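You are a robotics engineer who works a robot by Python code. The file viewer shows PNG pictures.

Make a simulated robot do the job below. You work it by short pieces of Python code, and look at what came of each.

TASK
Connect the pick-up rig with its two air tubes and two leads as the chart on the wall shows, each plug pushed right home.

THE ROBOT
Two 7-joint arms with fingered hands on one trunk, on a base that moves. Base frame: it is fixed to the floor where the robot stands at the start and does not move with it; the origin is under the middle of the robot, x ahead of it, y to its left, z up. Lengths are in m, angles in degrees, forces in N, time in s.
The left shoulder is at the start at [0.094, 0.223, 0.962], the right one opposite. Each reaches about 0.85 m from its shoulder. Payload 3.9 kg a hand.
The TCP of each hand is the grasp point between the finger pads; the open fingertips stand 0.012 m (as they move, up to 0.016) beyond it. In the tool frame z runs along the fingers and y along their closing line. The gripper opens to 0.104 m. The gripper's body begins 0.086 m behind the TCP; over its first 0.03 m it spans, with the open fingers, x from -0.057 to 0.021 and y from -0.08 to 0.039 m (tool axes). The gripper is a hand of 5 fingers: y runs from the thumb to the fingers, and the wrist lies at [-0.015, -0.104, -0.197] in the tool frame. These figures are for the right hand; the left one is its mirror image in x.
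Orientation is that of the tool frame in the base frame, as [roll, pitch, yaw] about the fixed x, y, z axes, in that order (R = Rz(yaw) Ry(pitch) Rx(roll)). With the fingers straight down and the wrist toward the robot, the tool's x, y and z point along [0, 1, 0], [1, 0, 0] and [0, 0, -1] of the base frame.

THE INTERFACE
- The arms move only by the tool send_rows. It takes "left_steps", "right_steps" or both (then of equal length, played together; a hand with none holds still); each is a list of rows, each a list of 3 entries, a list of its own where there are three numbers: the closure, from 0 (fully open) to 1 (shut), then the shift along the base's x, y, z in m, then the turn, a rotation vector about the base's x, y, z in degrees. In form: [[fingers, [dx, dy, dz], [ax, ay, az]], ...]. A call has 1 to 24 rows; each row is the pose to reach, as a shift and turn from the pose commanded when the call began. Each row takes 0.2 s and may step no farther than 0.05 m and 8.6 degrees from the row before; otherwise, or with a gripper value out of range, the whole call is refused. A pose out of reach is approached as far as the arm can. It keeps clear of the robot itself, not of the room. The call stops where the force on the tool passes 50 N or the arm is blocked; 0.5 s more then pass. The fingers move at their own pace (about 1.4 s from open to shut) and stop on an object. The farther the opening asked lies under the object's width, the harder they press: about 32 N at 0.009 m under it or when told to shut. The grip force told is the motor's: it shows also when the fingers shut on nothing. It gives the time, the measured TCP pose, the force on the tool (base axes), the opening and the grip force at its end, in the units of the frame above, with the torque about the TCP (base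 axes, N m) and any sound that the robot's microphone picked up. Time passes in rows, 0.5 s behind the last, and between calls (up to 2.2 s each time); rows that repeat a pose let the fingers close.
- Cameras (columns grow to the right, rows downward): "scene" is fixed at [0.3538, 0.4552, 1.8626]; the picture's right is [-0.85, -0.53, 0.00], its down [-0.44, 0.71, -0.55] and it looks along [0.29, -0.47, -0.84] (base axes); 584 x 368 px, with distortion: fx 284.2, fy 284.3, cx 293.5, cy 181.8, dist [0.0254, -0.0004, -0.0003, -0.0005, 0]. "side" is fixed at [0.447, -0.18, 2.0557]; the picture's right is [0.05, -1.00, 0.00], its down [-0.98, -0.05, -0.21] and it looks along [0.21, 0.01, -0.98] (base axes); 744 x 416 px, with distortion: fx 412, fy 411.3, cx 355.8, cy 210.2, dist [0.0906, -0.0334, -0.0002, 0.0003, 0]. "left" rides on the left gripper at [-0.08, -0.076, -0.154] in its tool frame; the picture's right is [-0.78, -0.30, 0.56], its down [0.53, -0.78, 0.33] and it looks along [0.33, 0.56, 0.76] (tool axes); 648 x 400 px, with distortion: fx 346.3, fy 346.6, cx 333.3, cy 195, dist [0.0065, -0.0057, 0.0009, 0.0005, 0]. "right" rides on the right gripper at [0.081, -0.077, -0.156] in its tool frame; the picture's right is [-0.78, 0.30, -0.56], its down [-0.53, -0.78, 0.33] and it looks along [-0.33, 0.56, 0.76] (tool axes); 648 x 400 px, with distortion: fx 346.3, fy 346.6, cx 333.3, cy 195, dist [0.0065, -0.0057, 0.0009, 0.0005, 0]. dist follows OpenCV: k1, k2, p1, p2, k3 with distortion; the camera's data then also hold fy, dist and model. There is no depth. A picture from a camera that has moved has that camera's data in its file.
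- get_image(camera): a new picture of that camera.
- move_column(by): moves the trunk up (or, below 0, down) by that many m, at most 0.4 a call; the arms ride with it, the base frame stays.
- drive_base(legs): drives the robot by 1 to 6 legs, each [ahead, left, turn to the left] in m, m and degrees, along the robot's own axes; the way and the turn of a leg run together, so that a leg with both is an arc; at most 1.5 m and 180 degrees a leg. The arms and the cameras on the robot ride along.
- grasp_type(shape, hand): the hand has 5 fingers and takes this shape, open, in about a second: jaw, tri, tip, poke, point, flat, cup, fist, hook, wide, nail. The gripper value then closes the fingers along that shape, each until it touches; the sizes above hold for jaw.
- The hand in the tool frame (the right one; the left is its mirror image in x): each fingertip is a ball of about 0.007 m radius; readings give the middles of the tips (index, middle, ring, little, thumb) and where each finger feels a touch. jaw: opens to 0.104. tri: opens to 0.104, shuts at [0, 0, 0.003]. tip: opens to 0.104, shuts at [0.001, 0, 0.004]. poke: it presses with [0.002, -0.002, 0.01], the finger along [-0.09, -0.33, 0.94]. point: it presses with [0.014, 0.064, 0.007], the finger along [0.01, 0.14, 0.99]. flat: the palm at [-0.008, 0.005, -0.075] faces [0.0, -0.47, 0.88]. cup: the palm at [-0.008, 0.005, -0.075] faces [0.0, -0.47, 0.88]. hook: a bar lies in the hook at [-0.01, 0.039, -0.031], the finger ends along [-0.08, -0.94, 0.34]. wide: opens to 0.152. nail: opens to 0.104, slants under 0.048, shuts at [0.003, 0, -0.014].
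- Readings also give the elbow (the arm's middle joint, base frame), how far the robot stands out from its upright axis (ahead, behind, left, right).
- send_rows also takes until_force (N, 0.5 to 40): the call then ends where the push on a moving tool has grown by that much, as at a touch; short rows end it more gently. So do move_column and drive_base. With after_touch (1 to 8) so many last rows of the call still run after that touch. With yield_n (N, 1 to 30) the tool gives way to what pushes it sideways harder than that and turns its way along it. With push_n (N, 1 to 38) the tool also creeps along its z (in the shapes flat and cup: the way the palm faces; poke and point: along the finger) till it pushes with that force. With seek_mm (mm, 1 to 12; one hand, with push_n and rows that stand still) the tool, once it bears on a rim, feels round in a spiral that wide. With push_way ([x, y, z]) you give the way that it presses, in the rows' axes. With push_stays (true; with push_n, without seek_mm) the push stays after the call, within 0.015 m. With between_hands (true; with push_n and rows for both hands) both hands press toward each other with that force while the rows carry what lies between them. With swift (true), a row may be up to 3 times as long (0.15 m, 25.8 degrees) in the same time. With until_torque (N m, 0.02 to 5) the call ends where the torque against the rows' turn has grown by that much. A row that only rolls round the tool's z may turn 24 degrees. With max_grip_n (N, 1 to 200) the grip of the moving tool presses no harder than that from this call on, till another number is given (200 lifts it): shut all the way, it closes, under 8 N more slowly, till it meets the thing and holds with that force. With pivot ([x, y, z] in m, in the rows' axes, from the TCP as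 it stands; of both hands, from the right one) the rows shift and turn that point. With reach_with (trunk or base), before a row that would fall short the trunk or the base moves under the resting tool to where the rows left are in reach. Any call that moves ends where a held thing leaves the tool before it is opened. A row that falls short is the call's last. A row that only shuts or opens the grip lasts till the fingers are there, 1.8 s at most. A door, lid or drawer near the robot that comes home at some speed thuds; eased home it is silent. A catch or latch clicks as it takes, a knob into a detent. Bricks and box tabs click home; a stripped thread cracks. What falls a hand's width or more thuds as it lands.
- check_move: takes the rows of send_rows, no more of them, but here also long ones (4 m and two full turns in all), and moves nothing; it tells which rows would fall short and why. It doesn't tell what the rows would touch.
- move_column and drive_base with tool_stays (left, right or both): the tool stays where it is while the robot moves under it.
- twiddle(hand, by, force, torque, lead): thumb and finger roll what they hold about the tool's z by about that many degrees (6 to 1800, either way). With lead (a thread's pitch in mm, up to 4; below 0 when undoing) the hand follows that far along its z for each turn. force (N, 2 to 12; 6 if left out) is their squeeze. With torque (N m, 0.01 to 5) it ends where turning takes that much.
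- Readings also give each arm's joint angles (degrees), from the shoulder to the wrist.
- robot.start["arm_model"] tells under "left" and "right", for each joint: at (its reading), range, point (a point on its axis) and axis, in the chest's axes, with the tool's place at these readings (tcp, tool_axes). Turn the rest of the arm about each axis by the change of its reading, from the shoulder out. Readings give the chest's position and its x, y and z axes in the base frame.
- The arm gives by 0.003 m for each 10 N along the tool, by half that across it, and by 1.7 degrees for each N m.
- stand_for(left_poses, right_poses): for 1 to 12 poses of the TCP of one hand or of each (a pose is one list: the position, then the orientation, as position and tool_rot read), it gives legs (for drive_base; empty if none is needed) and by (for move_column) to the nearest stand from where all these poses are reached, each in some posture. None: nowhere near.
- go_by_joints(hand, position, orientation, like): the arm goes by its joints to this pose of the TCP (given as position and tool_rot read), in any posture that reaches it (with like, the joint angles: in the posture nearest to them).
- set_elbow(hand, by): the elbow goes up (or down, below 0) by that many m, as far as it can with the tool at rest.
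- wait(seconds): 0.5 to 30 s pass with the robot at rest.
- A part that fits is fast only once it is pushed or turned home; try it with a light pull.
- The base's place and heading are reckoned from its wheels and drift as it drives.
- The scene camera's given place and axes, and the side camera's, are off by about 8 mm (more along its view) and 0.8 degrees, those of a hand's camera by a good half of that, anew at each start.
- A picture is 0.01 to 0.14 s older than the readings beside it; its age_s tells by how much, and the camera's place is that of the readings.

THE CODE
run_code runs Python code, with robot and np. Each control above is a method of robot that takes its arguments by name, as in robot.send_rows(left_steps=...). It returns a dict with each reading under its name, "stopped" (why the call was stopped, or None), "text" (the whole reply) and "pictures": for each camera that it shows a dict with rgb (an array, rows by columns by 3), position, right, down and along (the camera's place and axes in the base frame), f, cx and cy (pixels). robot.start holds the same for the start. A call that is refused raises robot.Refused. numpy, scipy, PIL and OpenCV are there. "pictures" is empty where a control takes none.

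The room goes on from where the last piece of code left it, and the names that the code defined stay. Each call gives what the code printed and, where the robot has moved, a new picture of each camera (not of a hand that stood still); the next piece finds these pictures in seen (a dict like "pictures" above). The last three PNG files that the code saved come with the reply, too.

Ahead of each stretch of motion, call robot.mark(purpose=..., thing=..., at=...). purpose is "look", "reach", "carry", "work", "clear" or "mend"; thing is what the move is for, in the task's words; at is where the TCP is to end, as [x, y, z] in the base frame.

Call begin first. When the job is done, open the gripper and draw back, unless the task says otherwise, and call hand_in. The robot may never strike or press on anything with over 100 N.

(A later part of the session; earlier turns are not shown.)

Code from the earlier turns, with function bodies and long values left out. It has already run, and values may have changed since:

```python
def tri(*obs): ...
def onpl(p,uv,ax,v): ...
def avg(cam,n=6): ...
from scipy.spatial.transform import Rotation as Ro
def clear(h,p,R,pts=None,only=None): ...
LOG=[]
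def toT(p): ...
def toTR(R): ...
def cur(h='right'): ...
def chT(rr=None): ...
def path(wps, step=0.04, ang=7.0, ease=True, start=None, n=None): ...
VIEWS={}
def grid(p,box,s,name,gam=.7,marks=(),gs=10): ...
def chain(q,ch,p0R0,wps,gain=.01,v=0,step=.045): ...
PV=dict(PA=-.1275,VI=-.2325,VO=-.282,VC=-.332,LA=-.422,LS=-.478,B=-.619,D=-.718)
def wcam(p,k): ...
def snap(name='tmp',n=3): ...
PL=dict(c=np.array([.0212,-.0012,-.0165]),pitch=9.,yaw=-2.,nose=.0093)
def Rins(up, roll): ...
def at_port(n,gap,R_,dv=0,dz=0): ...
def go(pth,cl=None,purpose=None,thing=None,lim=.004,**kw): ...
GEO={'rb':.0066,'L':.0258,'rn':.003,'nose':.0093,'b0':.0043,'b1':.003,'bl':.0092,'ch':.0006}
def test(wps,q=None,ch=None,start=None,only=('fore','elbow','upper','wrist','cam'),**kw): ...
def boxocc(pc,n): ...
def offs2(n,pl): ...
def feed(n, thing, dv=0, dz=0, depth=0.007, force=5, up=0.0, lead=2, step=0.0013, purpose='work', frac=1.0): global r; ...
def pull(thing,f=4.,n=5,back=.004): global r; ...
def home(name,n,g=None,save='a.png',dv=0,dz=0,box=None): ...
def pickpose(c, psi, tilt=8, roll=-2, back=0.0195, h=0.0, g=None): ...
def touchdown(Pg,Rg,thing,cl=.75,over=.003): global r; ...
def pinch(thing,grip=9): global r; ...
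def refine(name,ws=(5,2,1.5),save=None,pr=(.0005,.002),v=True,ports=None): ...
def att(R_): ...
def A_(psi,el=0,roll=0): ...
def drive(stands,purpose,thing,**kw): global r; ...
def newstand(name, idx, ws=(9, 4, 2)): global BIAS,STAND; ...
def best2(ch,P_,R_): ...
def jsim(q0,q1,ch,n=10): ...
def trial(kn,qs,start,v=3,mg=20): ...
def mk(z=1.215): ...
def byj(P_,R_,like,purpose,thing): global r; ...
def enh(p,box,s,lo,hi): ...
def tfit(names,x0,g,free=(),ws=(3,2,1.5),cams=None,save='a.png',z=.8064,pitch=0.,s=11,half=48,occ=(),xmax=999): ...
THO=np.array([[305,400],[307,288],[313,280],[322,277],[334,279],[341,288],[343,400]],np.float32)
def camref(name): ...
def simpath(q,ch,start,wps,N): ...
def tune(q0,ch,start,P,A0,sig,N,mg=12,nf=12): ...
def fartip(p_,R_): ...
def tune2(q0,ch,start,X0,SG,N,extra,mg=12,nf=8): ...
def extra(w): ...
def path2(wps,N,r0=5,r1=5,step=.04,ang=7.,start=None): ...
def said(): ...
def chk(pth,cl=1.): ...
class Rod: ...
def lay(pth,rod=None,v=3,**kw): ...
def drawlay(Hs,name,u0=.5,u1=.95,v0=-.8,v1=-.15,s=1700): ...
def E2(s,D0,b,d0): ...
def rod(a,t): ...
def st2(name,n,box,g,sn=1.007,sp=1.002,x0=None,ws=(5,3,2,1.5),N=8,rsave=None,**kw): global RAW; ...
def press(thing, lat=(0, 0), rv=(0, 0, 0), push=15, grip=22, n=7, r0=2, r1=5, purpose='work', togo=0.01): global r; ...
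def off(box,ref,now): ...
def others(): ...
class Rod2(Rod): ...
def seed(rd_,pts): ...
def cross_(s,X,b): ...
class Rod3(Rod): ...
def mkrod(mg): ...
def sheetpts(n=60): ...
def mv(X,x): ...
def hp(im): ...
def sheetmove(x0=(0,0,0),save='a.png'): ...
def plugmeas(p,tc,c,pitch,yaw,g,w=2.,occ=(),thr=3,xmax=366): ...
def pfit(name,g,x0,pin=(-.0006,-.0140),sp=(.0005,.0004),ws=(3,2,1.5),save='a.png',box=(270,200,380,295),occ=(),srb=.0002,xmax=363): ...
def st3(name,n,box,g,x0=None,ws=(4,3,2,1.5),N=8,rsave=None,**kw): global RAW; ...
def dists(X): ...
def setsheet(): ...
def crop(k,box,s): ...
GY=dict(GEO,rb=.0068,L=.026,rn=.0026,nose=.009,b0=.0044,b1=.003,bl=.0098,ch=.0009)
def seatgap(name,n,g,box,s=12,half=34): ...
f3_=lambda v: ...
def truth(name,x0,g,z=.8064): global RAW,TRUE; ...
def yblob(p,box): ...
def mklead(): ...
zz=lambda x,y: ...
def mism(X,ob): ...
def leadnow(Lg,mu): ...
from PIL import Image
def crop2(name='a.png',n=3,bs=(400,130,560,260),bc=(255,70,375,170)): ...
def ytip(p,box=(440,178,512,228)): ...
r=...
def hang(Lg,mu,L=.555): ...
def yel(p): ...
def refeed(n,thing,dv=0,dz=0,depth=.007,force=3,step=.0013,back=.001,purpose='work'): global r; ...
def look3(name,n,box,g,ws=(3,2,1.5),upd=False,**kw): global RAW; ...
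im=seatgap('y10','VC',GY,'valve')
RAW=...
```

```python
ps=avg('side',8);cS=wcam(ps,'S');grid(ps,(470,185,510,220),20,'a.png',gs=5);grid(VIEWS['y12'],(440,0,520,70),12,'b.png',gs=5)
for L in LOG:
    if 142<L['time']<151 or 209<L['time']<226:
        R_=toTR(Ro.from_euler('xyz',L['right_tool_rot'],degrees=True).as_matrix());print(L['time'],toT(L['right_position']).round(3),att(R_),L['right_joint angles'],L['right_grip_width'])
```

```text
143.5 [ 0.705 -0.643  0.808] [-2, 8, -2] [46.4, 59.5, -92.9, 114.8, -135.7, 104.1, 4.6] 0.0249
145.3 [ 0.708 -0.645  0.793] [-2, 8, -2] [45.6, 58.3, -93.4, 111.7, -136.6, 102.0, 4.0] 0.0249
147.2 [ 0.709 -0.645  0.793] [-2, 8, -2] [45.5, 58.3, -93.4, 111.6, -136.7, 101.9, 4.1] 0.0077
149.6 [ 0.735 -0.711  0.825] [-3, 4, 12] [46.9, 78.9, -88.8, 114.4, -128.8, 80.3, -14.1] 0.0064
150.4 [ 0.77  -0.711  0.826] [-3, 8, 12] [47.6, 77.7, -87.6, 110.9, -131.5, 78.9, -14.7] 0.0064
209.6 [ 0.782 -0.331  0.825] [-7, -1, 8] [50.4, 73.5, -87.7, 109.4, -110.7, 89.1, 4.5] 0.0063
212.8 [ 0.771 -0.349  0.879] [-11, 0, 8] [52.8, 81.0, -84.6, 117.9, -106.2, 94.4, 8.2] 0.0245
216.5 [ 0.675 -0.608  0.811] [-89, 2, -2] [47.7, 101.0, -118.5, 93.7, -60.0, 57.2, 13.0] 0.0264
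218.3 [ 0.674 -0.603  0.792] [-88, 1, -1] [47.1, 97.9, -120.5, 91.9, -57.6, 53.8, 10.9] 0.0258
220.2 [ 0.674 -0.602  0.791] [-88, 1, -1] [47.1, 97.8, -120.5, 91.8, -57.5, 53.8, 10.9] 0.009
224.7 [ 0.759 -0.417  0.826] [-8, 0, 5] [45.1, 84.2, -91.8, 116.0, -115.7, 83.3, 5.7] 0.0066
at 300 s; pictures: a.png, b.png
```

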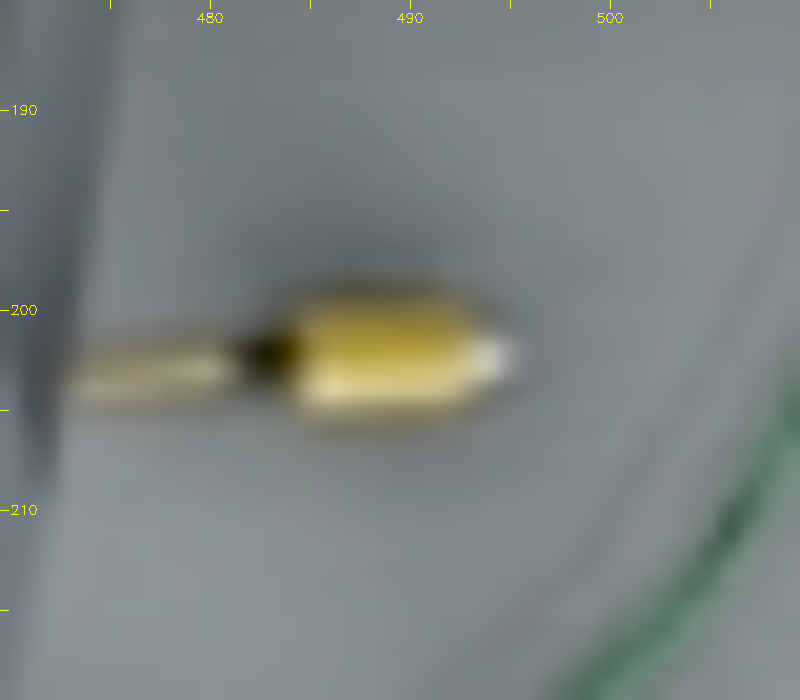

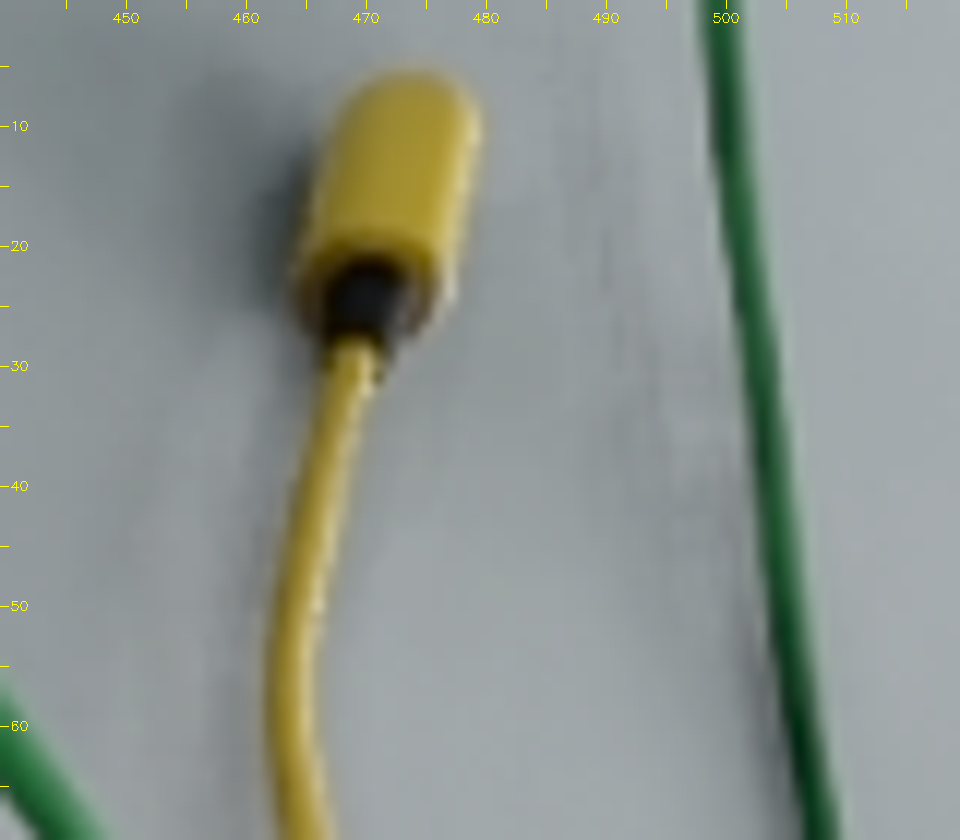

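```python
pc=VIEWS['y12']['pc']
print('rear',tri((cS,(484.3,202.3)),(pc,(470,23.5))),'front',tri((cS,(492.5,202.4)),(pc,(473.7,10.5))))
print(onpl(cS,(492.5,202.4),2,.807),onpl(cS,(484.3,202.3),2,.807),onpl(pc,(473.7,10.5),2,.807),onpl(pc,(470,23.5),2,.807))
# green cable by epipolar matching
def track(p,pts,col):
    return np.array(pts,float)
gS=np.array([(516.5,185),(515.5,190),(513,199),(509.5,205),(506,211),(499,219),(490,226),(478,230.7),(465,229)])
gR=np.array([(499,0),(501,18),(503,38),(506,60),(509,85),(507,110),(497,121),(484,121)])
from scipy.interpolate import interp1d
fS=interp1d(np.arange(len(gS)),gS,axis=0)
for uv in gR:
    o=[tri((cS,fS(t)),(pc,uv)) for t in np.linspace(0,len(gS)-1,161)];b=min(o,key=lambda t:t[1][0]);print(uv,b)
for z in (.803,.82,.835):print(z,[onpl(cS,uv,2,z)[:2].round(3).tolist() for uv in gS])
```

```text
rear (array([ 0.7141, -0.6201,  0.8065]), [0.0008, 0.0008]) front (array([ 0.7139, -0.6451,  0.8069]), [0.0014, 0.0014])
[ 0.7126 -0.6443  0.807 ] [ 0.7132 -0.6194  0.807 ] [ 0.7147 -0.6467  0.807 ] [ 0.7149 -0.6199  0.807 ]
[499   0] (array([ 0.6918, -0.6843,  0.8192]), [0.0001, 0.0001])
[501  18] (array([ 0.6755, -0.6729,  0.8126]), [0.0003, 0.0003])
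[503  38] (array([ 0.659 , -0.6584,  0.8062]), [0.0004, 0.0004])
[506  60] (array([ 0.6419, -0.6357,  0.8019]), [0.0002, 0.0002])
[509  85] (array([ 0.6283, -0.6032,  0.8007]), [0.0, 0.0])
[507 110] (array([ 0.6302, -0.5554,  0.8047]), [0.0003, 0.0003])
[497 121] (array([ 0.6286, -0.5551,  0.7909]), [0.0056, 0.0056])
[484 121] (array([ 0.6318, -0.5602,  0.7753]), [0.0046, 0.0046])
0.803 [[0.768, -0.723], [0.752, -0.719], [0.724, -0.709], [0.705, -0.697], [0.686, -0.684], [0.661, -0.661], [0.639, -0.632], [0.625, -0.595], [0.631, -0.556]]
0.82 [[0.764, -0.716], [0.748, -0.712], [0.72, -0.702], [0.701, -0.69], [0.682, -0.678], [0.658, -0.655], [0.637, -0.627], [0.622, -0.59], [0.628, -0.551]]
0.835 [[0.76, -0.71], [0.744, -0.706], [0.716, -0.696], [0.698, -0.684], [0.679, -0.672], [0.655, -0.65], [0.634, -0.622], [0.62, -0.585], [0.626, -0.547]]
at 300 s; pictures: none, as the robot has not moved
```

```python
cF=np.array([.714,-.6455,.8067]);Pg,Rg=pickpose(cF,-90,1.5,-1.5,back=.018);Ph=Pg+[0,0,.018]
st=cur();q0=np.array(r['right_joint angles'],float);ch=chT()
W=[(st[0]+[-.004,0,.03],st[1]),((.772,-.31,.895),A_(-8,0,8)),((.75,-.44,.925),A_(-35,0,8)),((.722,-.58,.895),A_(-75,1,2)),(Ph+[0,.002,.025],A_(-89,1.5,-1.5)),(Ph,Rg)]
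print(chain(q0,ch,st,W,v=2));test(W);print(Pg.round(4),clear('right',Pg,Rg))
pth=[st]+path2(W,20,3,4);chk(pth,.75)
```

```text
0 [ 0.78 -0.28  0.85] [  52.   65.  -83.  108. -112.  101.    3.] [ 0.77 -0.48  1.17] (0.055, 'cam', 'wall')
   2 [ 0.77 -0.33  0.91] [  52.   80.  -79.  120. -103.  100.   12.] [ 0.75 -0.54  1.22] (0.06, 'cam', 'wall')
   4 [ 0.75 -0.41  0.92] [ 49.  95. -79. 123. -96.  91.  15.] [ 0.71 -0.6   1.27] (0.066, 'cam', 'wall')
   6 [ 0.74 -0.48  0.92] [ 45. 105. -82. 121. -89.  83.  16.] [ 0.67 -0.62  1.31] (0.075, 'cam', 'wall')
   8 [ 0.73 -0.53  0.91] [ 43. 110. -88. 114. -81.  76.  16.] [ 0.66 -0.63  1.33] (0.087, 'cam', 'wall')
   10 [ 0.72 -0.58  0.9 ] [ 41. 111. -95. 105. -72.  70.  15.] [ 0.65 -0.63  1.34] (0.09, 'wrist', 'wall')
   12 [ 0.71 -0.62  0.83] [  40.  101. -108.   87.  -55.   63.    7.] [ 0.68 -0.62  1.29] (0.079, 'cam', 'ctl')
   13 [ 0.71 -0.62  0.81] [  39.   98. -110.   84.  -52.   61.    6.] [ 0.69 -0.61  1.28] (0.059, 'cam', 'ctl')
(array([  38.7874,   97.8492, -109.8884,   83.7508,  -52.386 ,   61.2004,    5.7152]), (0.055, 'cam', 'wall'), 13, np.float64(0.0))
   rows 16 q [  38.   98. -109.   84.  -52.   61.    6.] el [ 0.69 -0.61  1.28] (0.054, 'cam', 'wall') (0.008, 'hand', 'valve') miss 0.000
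[ 0.7128 -0.6244  0.7929] (0.009, 'hand', 'table')
   max step 0.034 turn 6.1
   check: every row is in reach
right fingertips at the last pose, as now bent (base frame): [[0.737, -0.578, 0.823], [0.749, -0.564, 0.869], [0.75, -0.548, 0.875], [0.751, -0.536, 0.879], [0.758, -0.576, 0.826]]
at 300 s; pictures: scene, side
```

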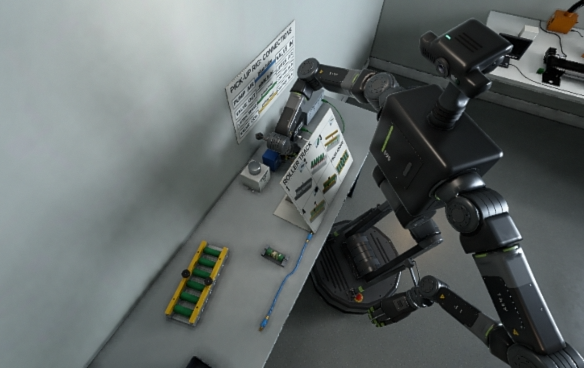

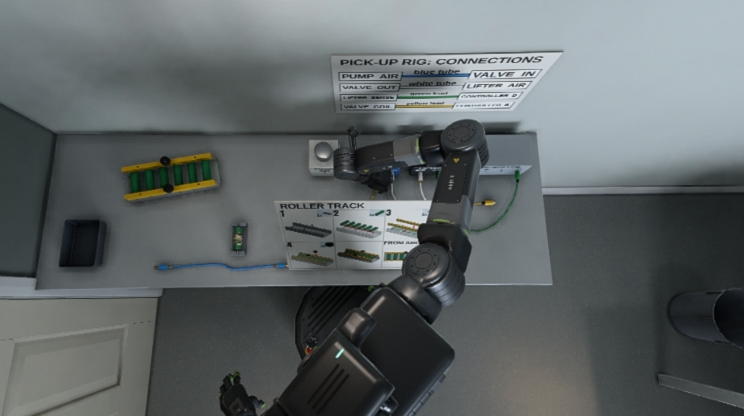

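```python
p1=[st]+path([(st[0]+[-.002,0,.022],st[1]),((.774,-.30,.885),A_(-6,0,8))],step=.022)
go(p1,[.76]*len(p1),'clear','yellow lead');snap('y13',6)
W=[((.75,-.44,.925),A_(-35,0,8)),((.722,-.58,.895),A_(-75,1,2)),(Ph+[0,.002,.025],A_(-89,1.5,-1.5)),(Ph,Rg)]
pth=path2(W,17,2,4);go(pth,[.75]*len(pth),'reach','yellow lead')
snap('y14',10);camref('y14');cF2,psF,_=tfit(['y14'],(.714,-.6455,-90),GY,occ=(THO,),ws=(7,4,2,1.5),z=.8067)
refine('y13',ws=(8,8));Image.fromarray(seatgap('y13','VC',GY,'valve')).save('b.png');camref('y14')
```

```text
t 303.9 stopped None | pos [0.7862, -0.2475, 0.8847] T [ 0.7686 -0.2978  0.8847] rot [-172.0, 0.2, -2.1] F [0.7, -0.5, 0.1] w 0.0267 0.1 q [52.3, 73.1, -80.3, 116.9, -107.8, 100.2, 8.7] el [0.7919, -0.4557, 1.1984] chest [0.2972, -0.2205, 1.2639]
    right joints allow a turn about the tool's z of : [320.0, -80.0]
   now [ 0.7694 -0.3012  0.8847] aim [ 0.774 -0.3    0.885] elbow [ 0.76 -0.51  1.2 ] (0.052, 'wrist', 'sheet')
   max step 0.034 turn 6.3
t 308.3 stopped None | pos [0.7521, -0.5723, 0.8114] T [ 0.7136 -0.6197  0.8114] rot [178.6, -1.5, -86.1] F [-0.1, -0.3, 1.4] w 0.0267 0.0 q [43.6, 98.0, -113.7, 83.8, -53.6, 61.7, 6.4] el [0.7284, -0.5578, 1.2784] chest [0.2957, -0.2215, 1.2651]
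    right joints allow a turn about the tool's z of : [210.0, -110.0]
   now [ 0.7139 -0.623   0.8114] aim [ 0.7128 -0.6244  0.8109] elbow [ 0.69 -0.61  1.28] (0.075, 'wrist', 'ctl')
   ref [ 0.7137 -0.6236  0.8105] [-90, 1, -1] readings [ 0.7139 -0.623   0.8114]
['y14'] front [ 0.7156 -0.6451  0.8067] psi -88.3 {} rms 0.54
y13 TCP [ 0.7683 -0.301   0.8848] vs readings [-1.3  0.5  0.2] sd [0.1 0.2 0.3] rot [-0.   -0.01  0.05] [('v001', 13, -0.1), ('v101', 16, -0.2), ('v111', 35, 0.1), ('l101', 14, -1.3), ('l111', 6, 0.0), ('l201', 14, -0.0), ('l211', 20, -0.1)] {}
y13 VC front stands 0.1 mm off the face, side -0.4 mm, yaw 1.7
   ref [ 0.7137 -0.6236  0.8105] [-90, 1, -1] readings [ 0.7139 -0.623   0.8114]
at 308 s; pictures: scene, right, side, a.png, b.png
```

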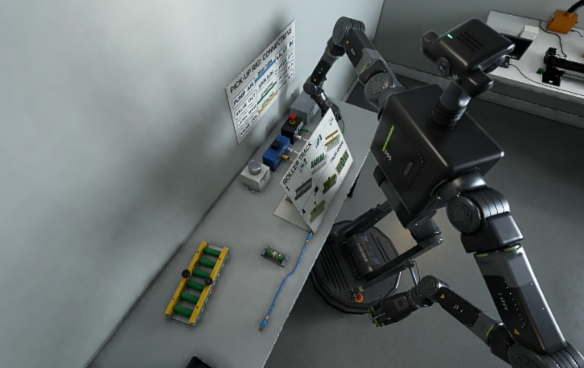

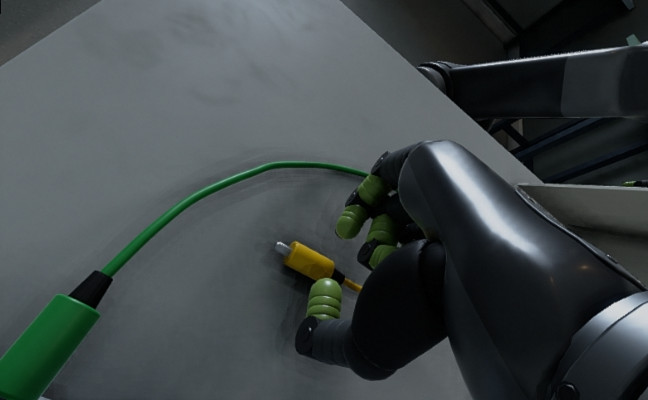

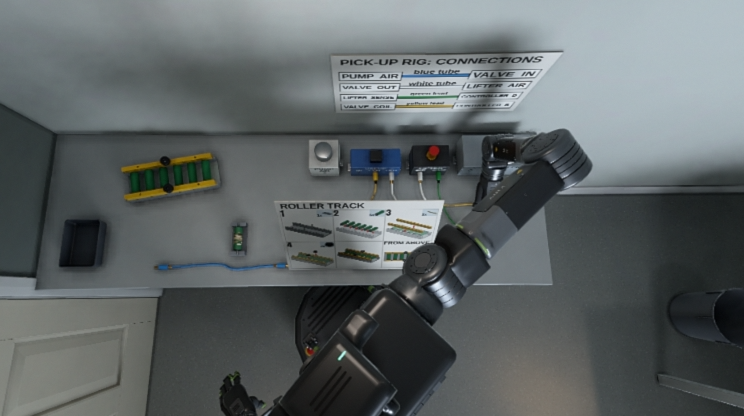

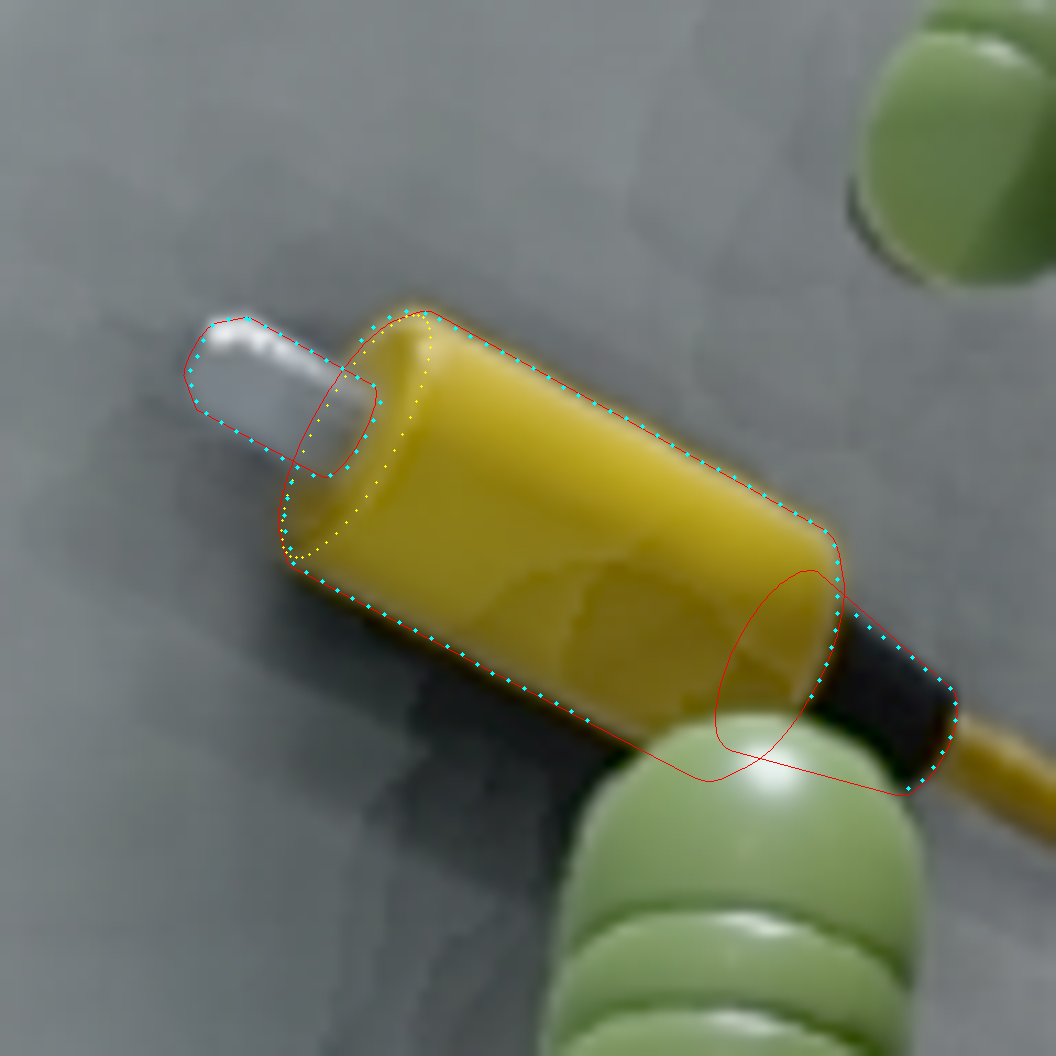

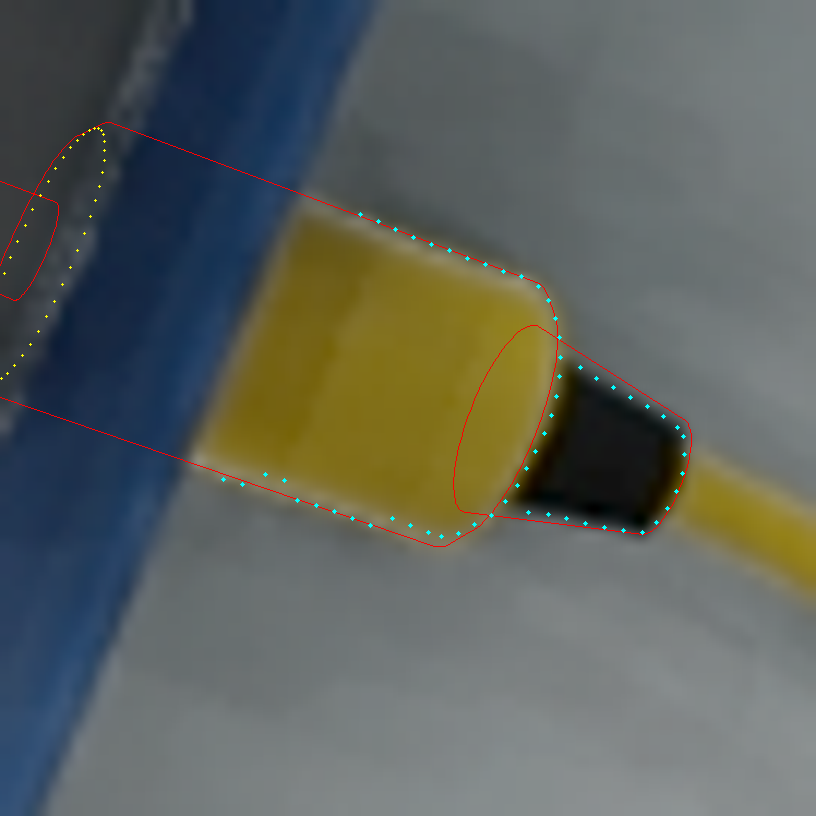

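```python
Pg,Rg=pickpose(cF2,psF,4,-1.5,back=.0188);print(Pg.round(4))
touchdown(Pg,Rg,'yellow lead');pinch('yellow lead',grip=9);truth('y15',(cF2[0],cF2[1],psF),GY,z=.8070)
```

```text
[ 0.7138 -0.6238  0.7928]
t 310.1 stopped stopped in row 5 (right hand): the force on the tool changed by as much as was asked; the commanded pose now lies on the row's line, as far along as the tool got | pos [0.7506, -0.5719, 0.7927] T [ 0.7121 -0.6192  0.7927] rot [178.5, -3.8, -84.8] F [-0.5, -0.4, 0.7] w 0.0262 0.1 q [42.1, 94.6, -114.2, 82.5, -55.1, 59.6, 8.8] el [0.7422, -0.5504, 1.2669] chest [0.2957, -0.2215, 1.265]
    right_touch : [None, None, None, None, [-0.0017, -0.0221, -0.0075]]
    right joints allow a turn about the tool's z of : [210.0, -110.0]
    stopped in row 5 (right hand) : the force on the tool changed by as much as was asked; the commanded pose now lies on the row's line, as far along as the tool got
   now [ 0.7124 -0.6225  0.7927] aim [ 0.7138 -0.6238  0.7898] elbow [ 0.7  -0.6   1.27] (0.056, 'wrist', 'ctl')
t 312.2 stopped None | pos [0.7506, -0.5732, 0.7931] T [ 0.712  -0.6205  0.7931] rot [178.5, -4.0, -84.8] F [1.1, 0.4, 2.7] w 0.0082 8.4 q [42.0, 94.5, -114.3, 82.3, -54.9, 59.5, 8.6] el [0.7401, -0.5521, 1.263] chest [0.2956, -0.2212, 1.2651]
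    right_touch : [[0.0018, 0.0057, -0.0133], None, None, None, [0.0018, -0.008, -0.0149]]
    right joints allow a turn about the tool's z of : [210.0, -110.0]
   ref [ 0.7128 -0.6246  0.793 ] [-89, 4, -1] readings [ 0.7123 -0.6238  0.7931]
['y15'] front [ 0.7146 -0.6453  0.807 ] psi -87.1 {} rms 0.62
   table says [ 0.0216 -0.0009 -0.0126] -3.9 -1.6 pinch [ 0.0034 -0.0004 -0.0138] tip [ 0.0306 -0.0012 -0.012 ]
y15 c [ 0.0218 -0.0014 -0.0135] pitch -1.6(1.1) yaw -2.6 rb 0.00701 at pinch [ 0.0033 -0.0005 -0.014 ] tip [ 0.0308 -0.0018 -0.0132] rms 0.20
at 312 s; pictures: scene, right, side, a.png
```

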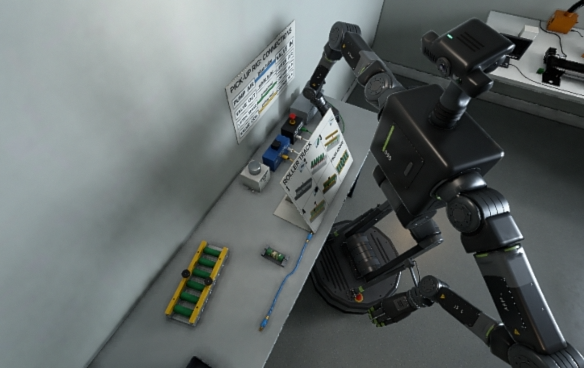

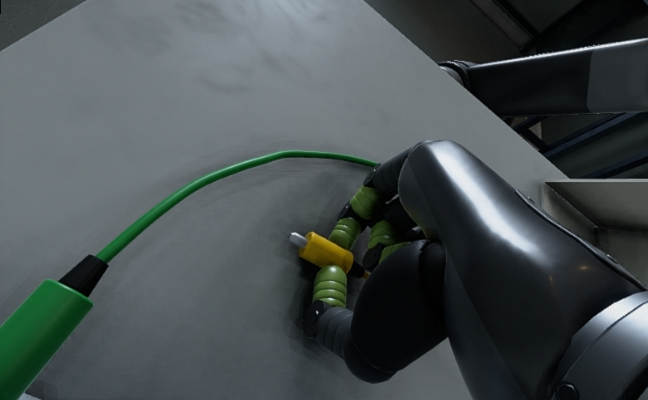

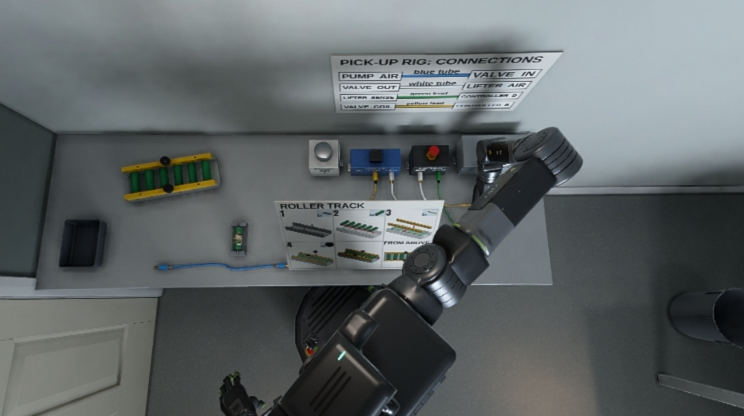

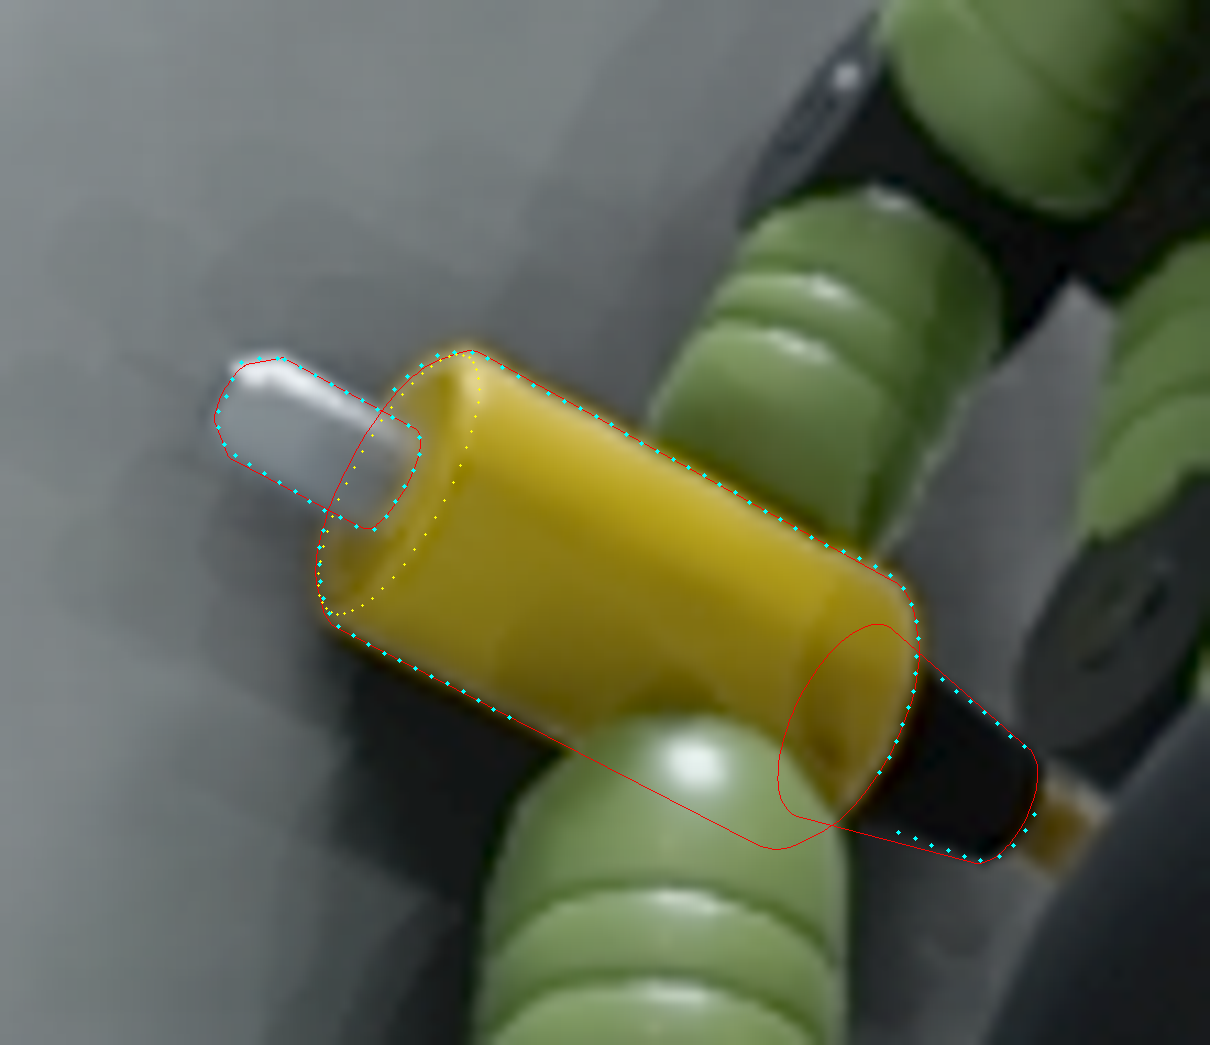

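```python
PL.update(c=np.array([.0217,-.0011,-.0131]),pitch=-2.5,yaw=-2.1);RAW=dict(PL)
for ro in(0,5,8,12,16):
    Rv=Rins(0,ro);print(ro,att(Rv),[clear('right',at_port('B',g_,Rv),Rv) for g_ in(-.009,-.012)])
Rv=Rins(0,10);st=cur();q0=np.array(r['right_joint angles'],float);ch=chT()
W=[(st[0]+[0,0,.014],A_(-86,4,-1)),((.722,-.622,.828),A_(-55,4,4)),((.742,-.619,.829),A_(-18,3,8)),(at_port('B',.012,Rv),Rv)]
print(chain(q0,ch,st,W,v=2));test(W)
```

```text
0 [-2, 2, 0] [(0.005, 'hand', 'ctl'), (0.002, 'hand', 'ctl')]
5 [-2, 2, 5] [(0.005, 'hand', 'ctl'), (0.002, 'hand', 'ctl')]
8 [-2, 2, 8] [(0.005, 'hand', 'ctl'), (0.002, 'hand', 'ctl')]
12 [-3, 2, 12] [(0.005, 'hand', 'ctl'), (0.002, 'hand', 'ctl')]
16 [-3, 2, 16] [(0.005, 'hand', 'ctl'), (0.002, 'hand', 'ctl')]
   0 [ 0.71 -0.62  0.81] [  42.   98. -111.   87.  -62.   61.   10.] [ 0.69 -0.61  1.28] (0.061, 'cam', 'ctl')
   2 [ 0.72 -0.62  0.82] [  41.  102. -107.   96.  -77.   60.   10.] [ 0.68 -0.62  1.3 ] (0.079, 'cam', 'ctl')
   4 [ 0.72 -0.62  0.83] [  38.  104. -104.  103.  -91.   57.    9.] [ 0.68 -0.62  1.31] (0.085, 'wrist', 'cup')
   6 [ 0.73 -0.62  0.83] [  35.  105. -103.  107. -103.   54.    4.] [ 0.68 -0.62  1.31] (0.088, 'cam', 'ctl')
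   8 [ 0.74 -0.62  0.83] [  33.  106. -103.  110. -115.   50.   -0.] [ 0.67 -0.62  1.32] (0.078, 'wrist', 'sheet')
   10 [ 0.76 -0.62  0.83] [  31.  106. -102.  110. -123.   46.   -9.] [ 0.67 -0.62  1.32] (0.081, 'cam', 'wall')
   11 [ 0.77 -0.61  0.83] [  30.  106. -102.  109. -125.   44.  -11.] [ 0.68 -0.62  1.32] (0.077, 'cam', 'wall')
(array([  30.3589,  105.8696, -101.8146,  108.9848, -124.5685,   44.4811,  -11.175 ]), (0.061, 'cam', 'ctl'), 34, np.float64(0.0))
   rows 14 q [  29.  106. -101.  109. -125.   44.  -11.] el [ 0.68 -0.62  1.32] (0.06, 'cam', 'ctl') (0.021, 'hand', 'ctl') miss 0.000
at 312 s; pictures: none, as the robot has not moved
```

```python
pth=path2(W,17,3,4);go(pth,[1.]*len(pth),'carry','yellow lead',max_grip_n=15)
look3('y16','B','ctrl',GY,ws=(4,3,2,1.5),save='b.png')
```

```text
max step 0.010 turn 6.5
t 316.1 stopped None | pos [0.8024, -0.5614, 0.8244] T [ 0.7645 -0.6121  0.8244] rot [-169.8, -2.3, 1.5] F [0.9, 0.6, -0.3] w 0.0069 15.0 q [35.8, 106.0, -106.5, 108.8, -125.7, 45.0, -11.8] el [0.712, -0.5735, 1.3207] chest [0.2958, -0.223, 1.2666]
    right_touch : [[0.0033, 0.006, -0.0137], None, None, None, [0.0029, -0.008, -0.0147]]
    right joints allow a turn about the tool's z of : [310.0, -30.0]
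   now [ 0.7648 -0.6155  0.8244] aim [ 0.7651 -0.6149  0.8256] elbow [ 0.67 -0.62  1.32] (0.087, 'wrist', 'sheet')
y16 TCP [ 0.7648 -0.6145  0.8242] vs readings [ 0.1  1.1 -0.3] sd [0.1 0.2 0.2] rot [-0.03  0.04  0.11] [('c011', 5, -0.0), ('c101', 45, 0.2), ('c111', 5, -0.0)] {}
y16 c [ 0.0218 -0.0012 -0.0134] pitch -1.4(1.2) yaw -2.5 rb 0.00664 at pinch [ 0.0033 -0.0004 -0.0139] tip [ 0.0307 -0.0016 -0.0132] rms 0.34
   nose-hole mm [-12.3   0.6  -0.8] pinch [-40.    0.4  -1.4] plug up 1.3 left 0.6
   nose-hole mm [-12.3   0.5  -1.3] pinch [-40.    0.4  -1.4] plug up 0.1 left 0.3
at 316 s; pictures: scene, right, side, b.png, a.png
```

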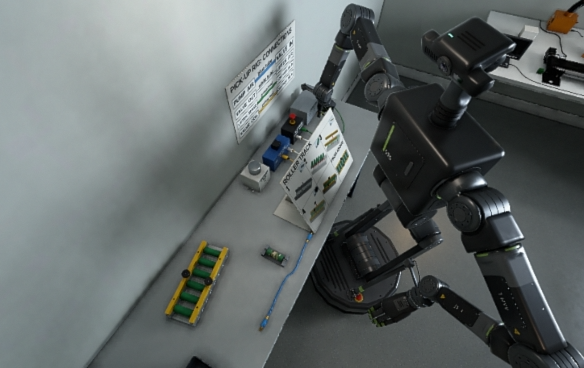

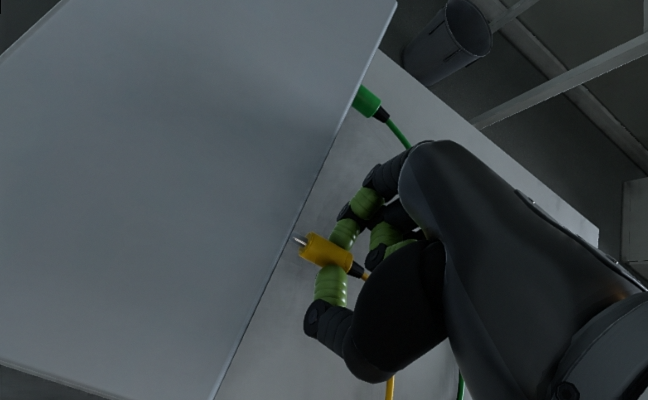

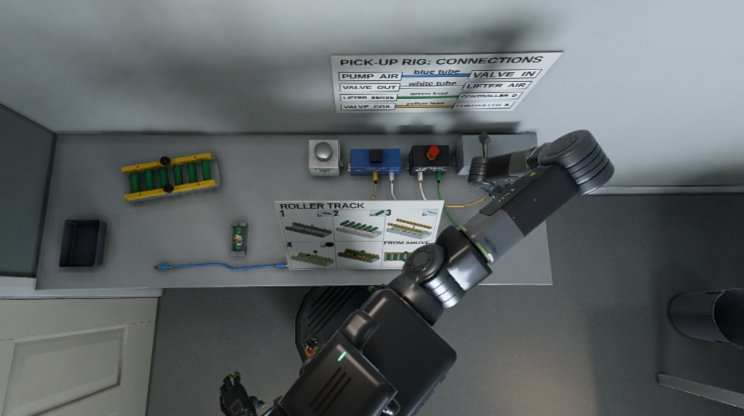

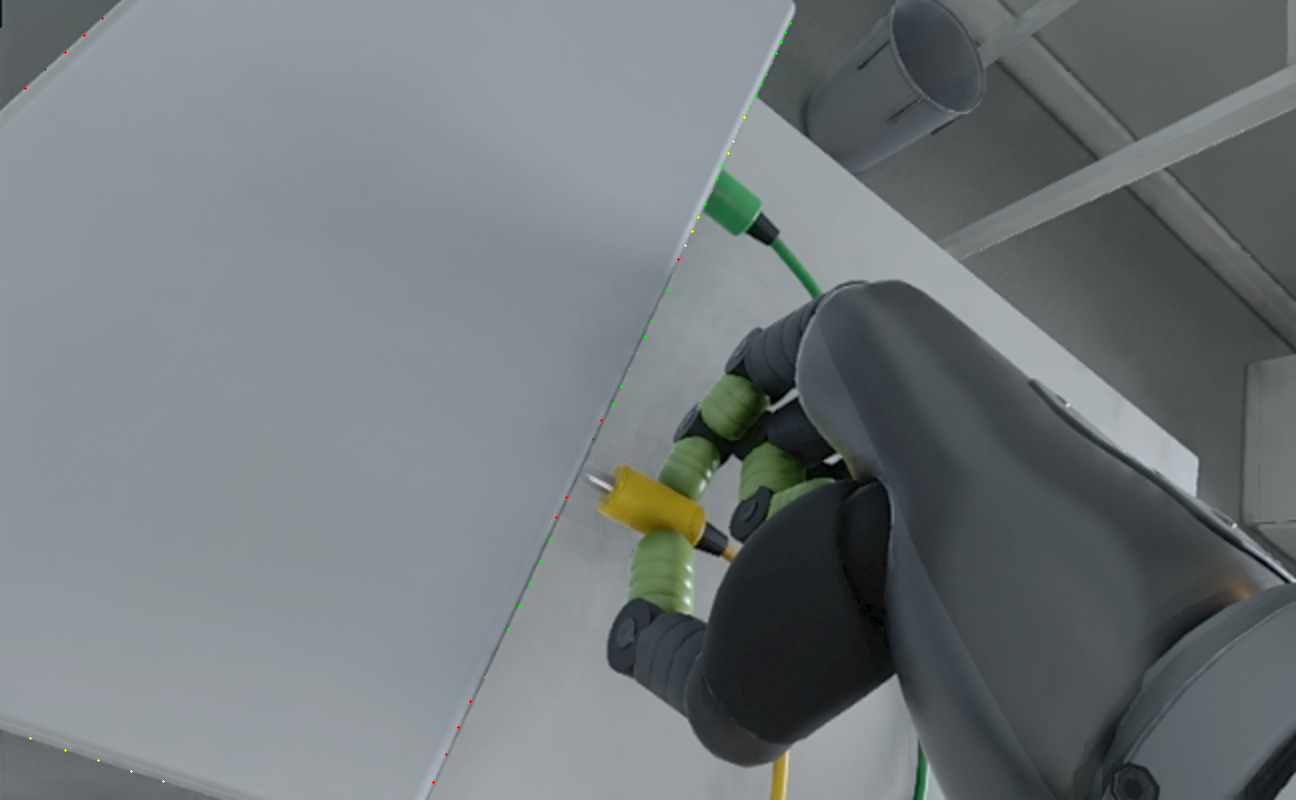

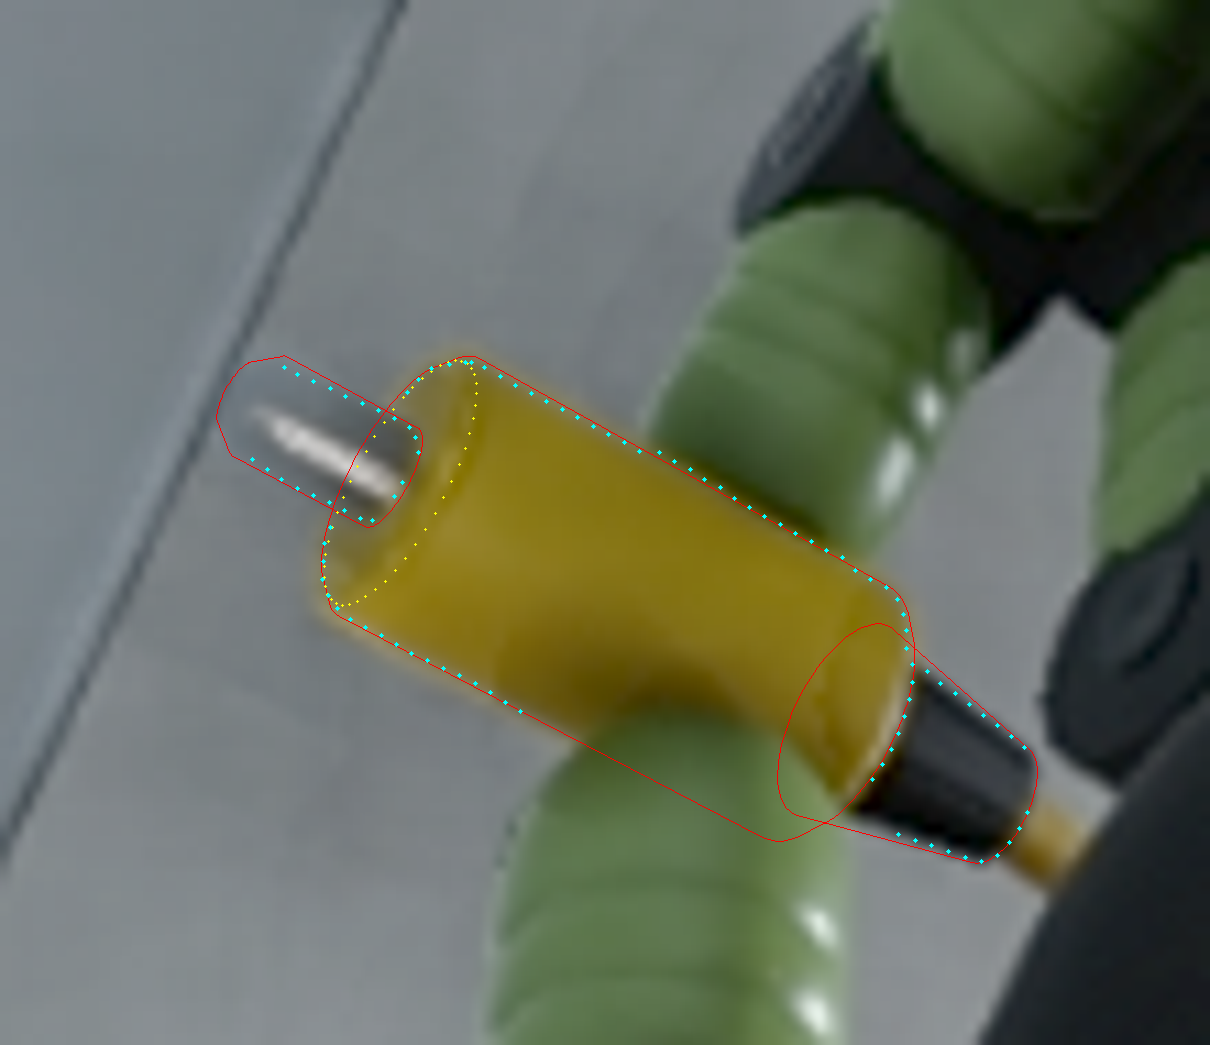

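```python
Image.fromarray(seatgap('y16','D',GEO,'ctrl')).save('a.png')
for k,p in VIEWS.items():
    if 'ref' in p and 149<p['r']['time']<160:
        Pr=toT(p['r']['right_position']);print(k,p['r']['time'],p['ref'][0].round(4),((p['ref'][0]-Pr)*1000).round(1),att(p['ref'][1]))
print(PV)
```

```text
y16 D front stands 1.5 mm off the face, side -0.1 mm, yaw -1.8
k4 149.6 [ 0.7366 -0.7093  0.8244] [ 1.3  2.2 -1. ] [-3, 4, 12]
k5 150.4 [ 0.7704 -0.7093  0.8253] [ 0.4  2.1 -0.9] [-3, 8, 12]
k6 152.6 [ 0.782  -0.7085  0.8251] [ 0.7  3.4 -0.7] [-3, 8, 12]
k7 154.1 [ 0.7887 -0.7105  0.8255] [ 0.8  2.9 -1.1] [-3, 8, 12]
k8 155.4 [ 0.7855 -0.709   0.8264] [ 1.5  3.2 -0.6] [-3, 8, 12]
m4 158.5 [ 0.7362 -0.4155  1.1258] [-0.4  1.3 -0.3] [33, 6, 42]
{'PA': -0.1272, 'VI': -0.2324, 'VO': -0.3321, 'VC': -0.282, 'LA': -0.4192, 'LS': -0.4748, 'B': -0.617, 'D': -0.7119, 'A': -0.5694, 'Cc': -0.6646}
at 316 s; pictures: a.png
```

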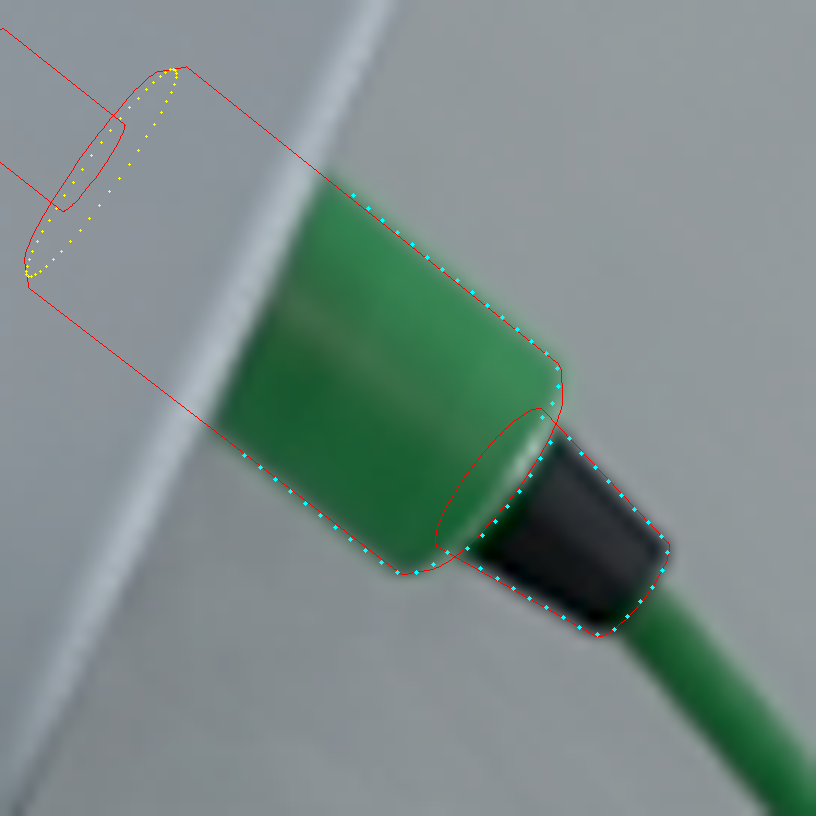

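```python
PL.update(c=np.array([.0218,-.0011,-.0132]),pitch=-2.2,yaw=-2.3)
feed('B','yellow lead',dz=.0002,depth=.008,force=3,lead=3,step=.0015)
look3('y17','B','ctrl',GY,save='b.png');seatgap('y17','D',GEO,'ctrl');
```

```text
rows 2 q [  35.  105. -103.  105. -120.   46.  -17.] el [ 0.68 -0.62  1.32] (0.056, 'cam', 'wall') (0.006, 'hand', 'ctl') miss 0.000
t 318.1 stopped stopped in row 7 (right hand): the force on the tool changed by as much as was asked; the commanded pose now lies on the row's line, as far along as the tool got | pos [0.815, -0.5603, 0.8255] T [ 0.7771 -0.6118  0.8255] rot [-170.0, -1.8, 1.0] F [-1.4, -1.0, 0.0] w 0.0064 14.8 q [35.8, 105.4, -104.6, 106.8, -122.2, 46.0, -14.9] el [0.7122, -0.5682, 1.3212] chest [0.2956, -0.2229, 1.2666]
    right_touch : [[0.0055, 0.0057, -0.0137], None, None, None, [0.0043, -0.0084, -0.015]]
    right joints allow a turn about the tool's z of : [310.0, -30.0]
    stopped in row 7 (right hand) : the force on the tool changed by as much as was asked; the commanded pose now lies on the row's line, as far along as the tool got
   rows 10 F table [-1.5 -0.9  0. ] []
y17 TCP [ 0.776  -0.6154  0.8249] vs readings [-1.5  0.2 -0.8] sd [0.1 0.5 0.2] rot [0.03 0.   0.07] [('c101', 34, -0.0), ('c111', 12, -0.1)] {}
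y17 c [ 0.0225 -0.0028 -0.0147] pitch 2.3(1.8) yaw -6.1 rb 0.00686 at pinch [ 0.0033 -0.0008 -0.0139] tip [ 0.0314 -0.0038 -0.015 ] rms 0.29
   nose-hole mm [-0.3  1.2  1.8] pinch [-28.7  -0.2  -0.7] plug up 5.1 left 2.9
   nose-hole mm [-1.  -0.6 -0.7] pinch [-28.8  -0.6  -0.7] plug up 0.1 left -0.0
y17 D front stands 1.2 mm off the face, side -1.6 mm, yaw -1.6
at 318 s; pictures: scene, right, side, b.png, a.png
```

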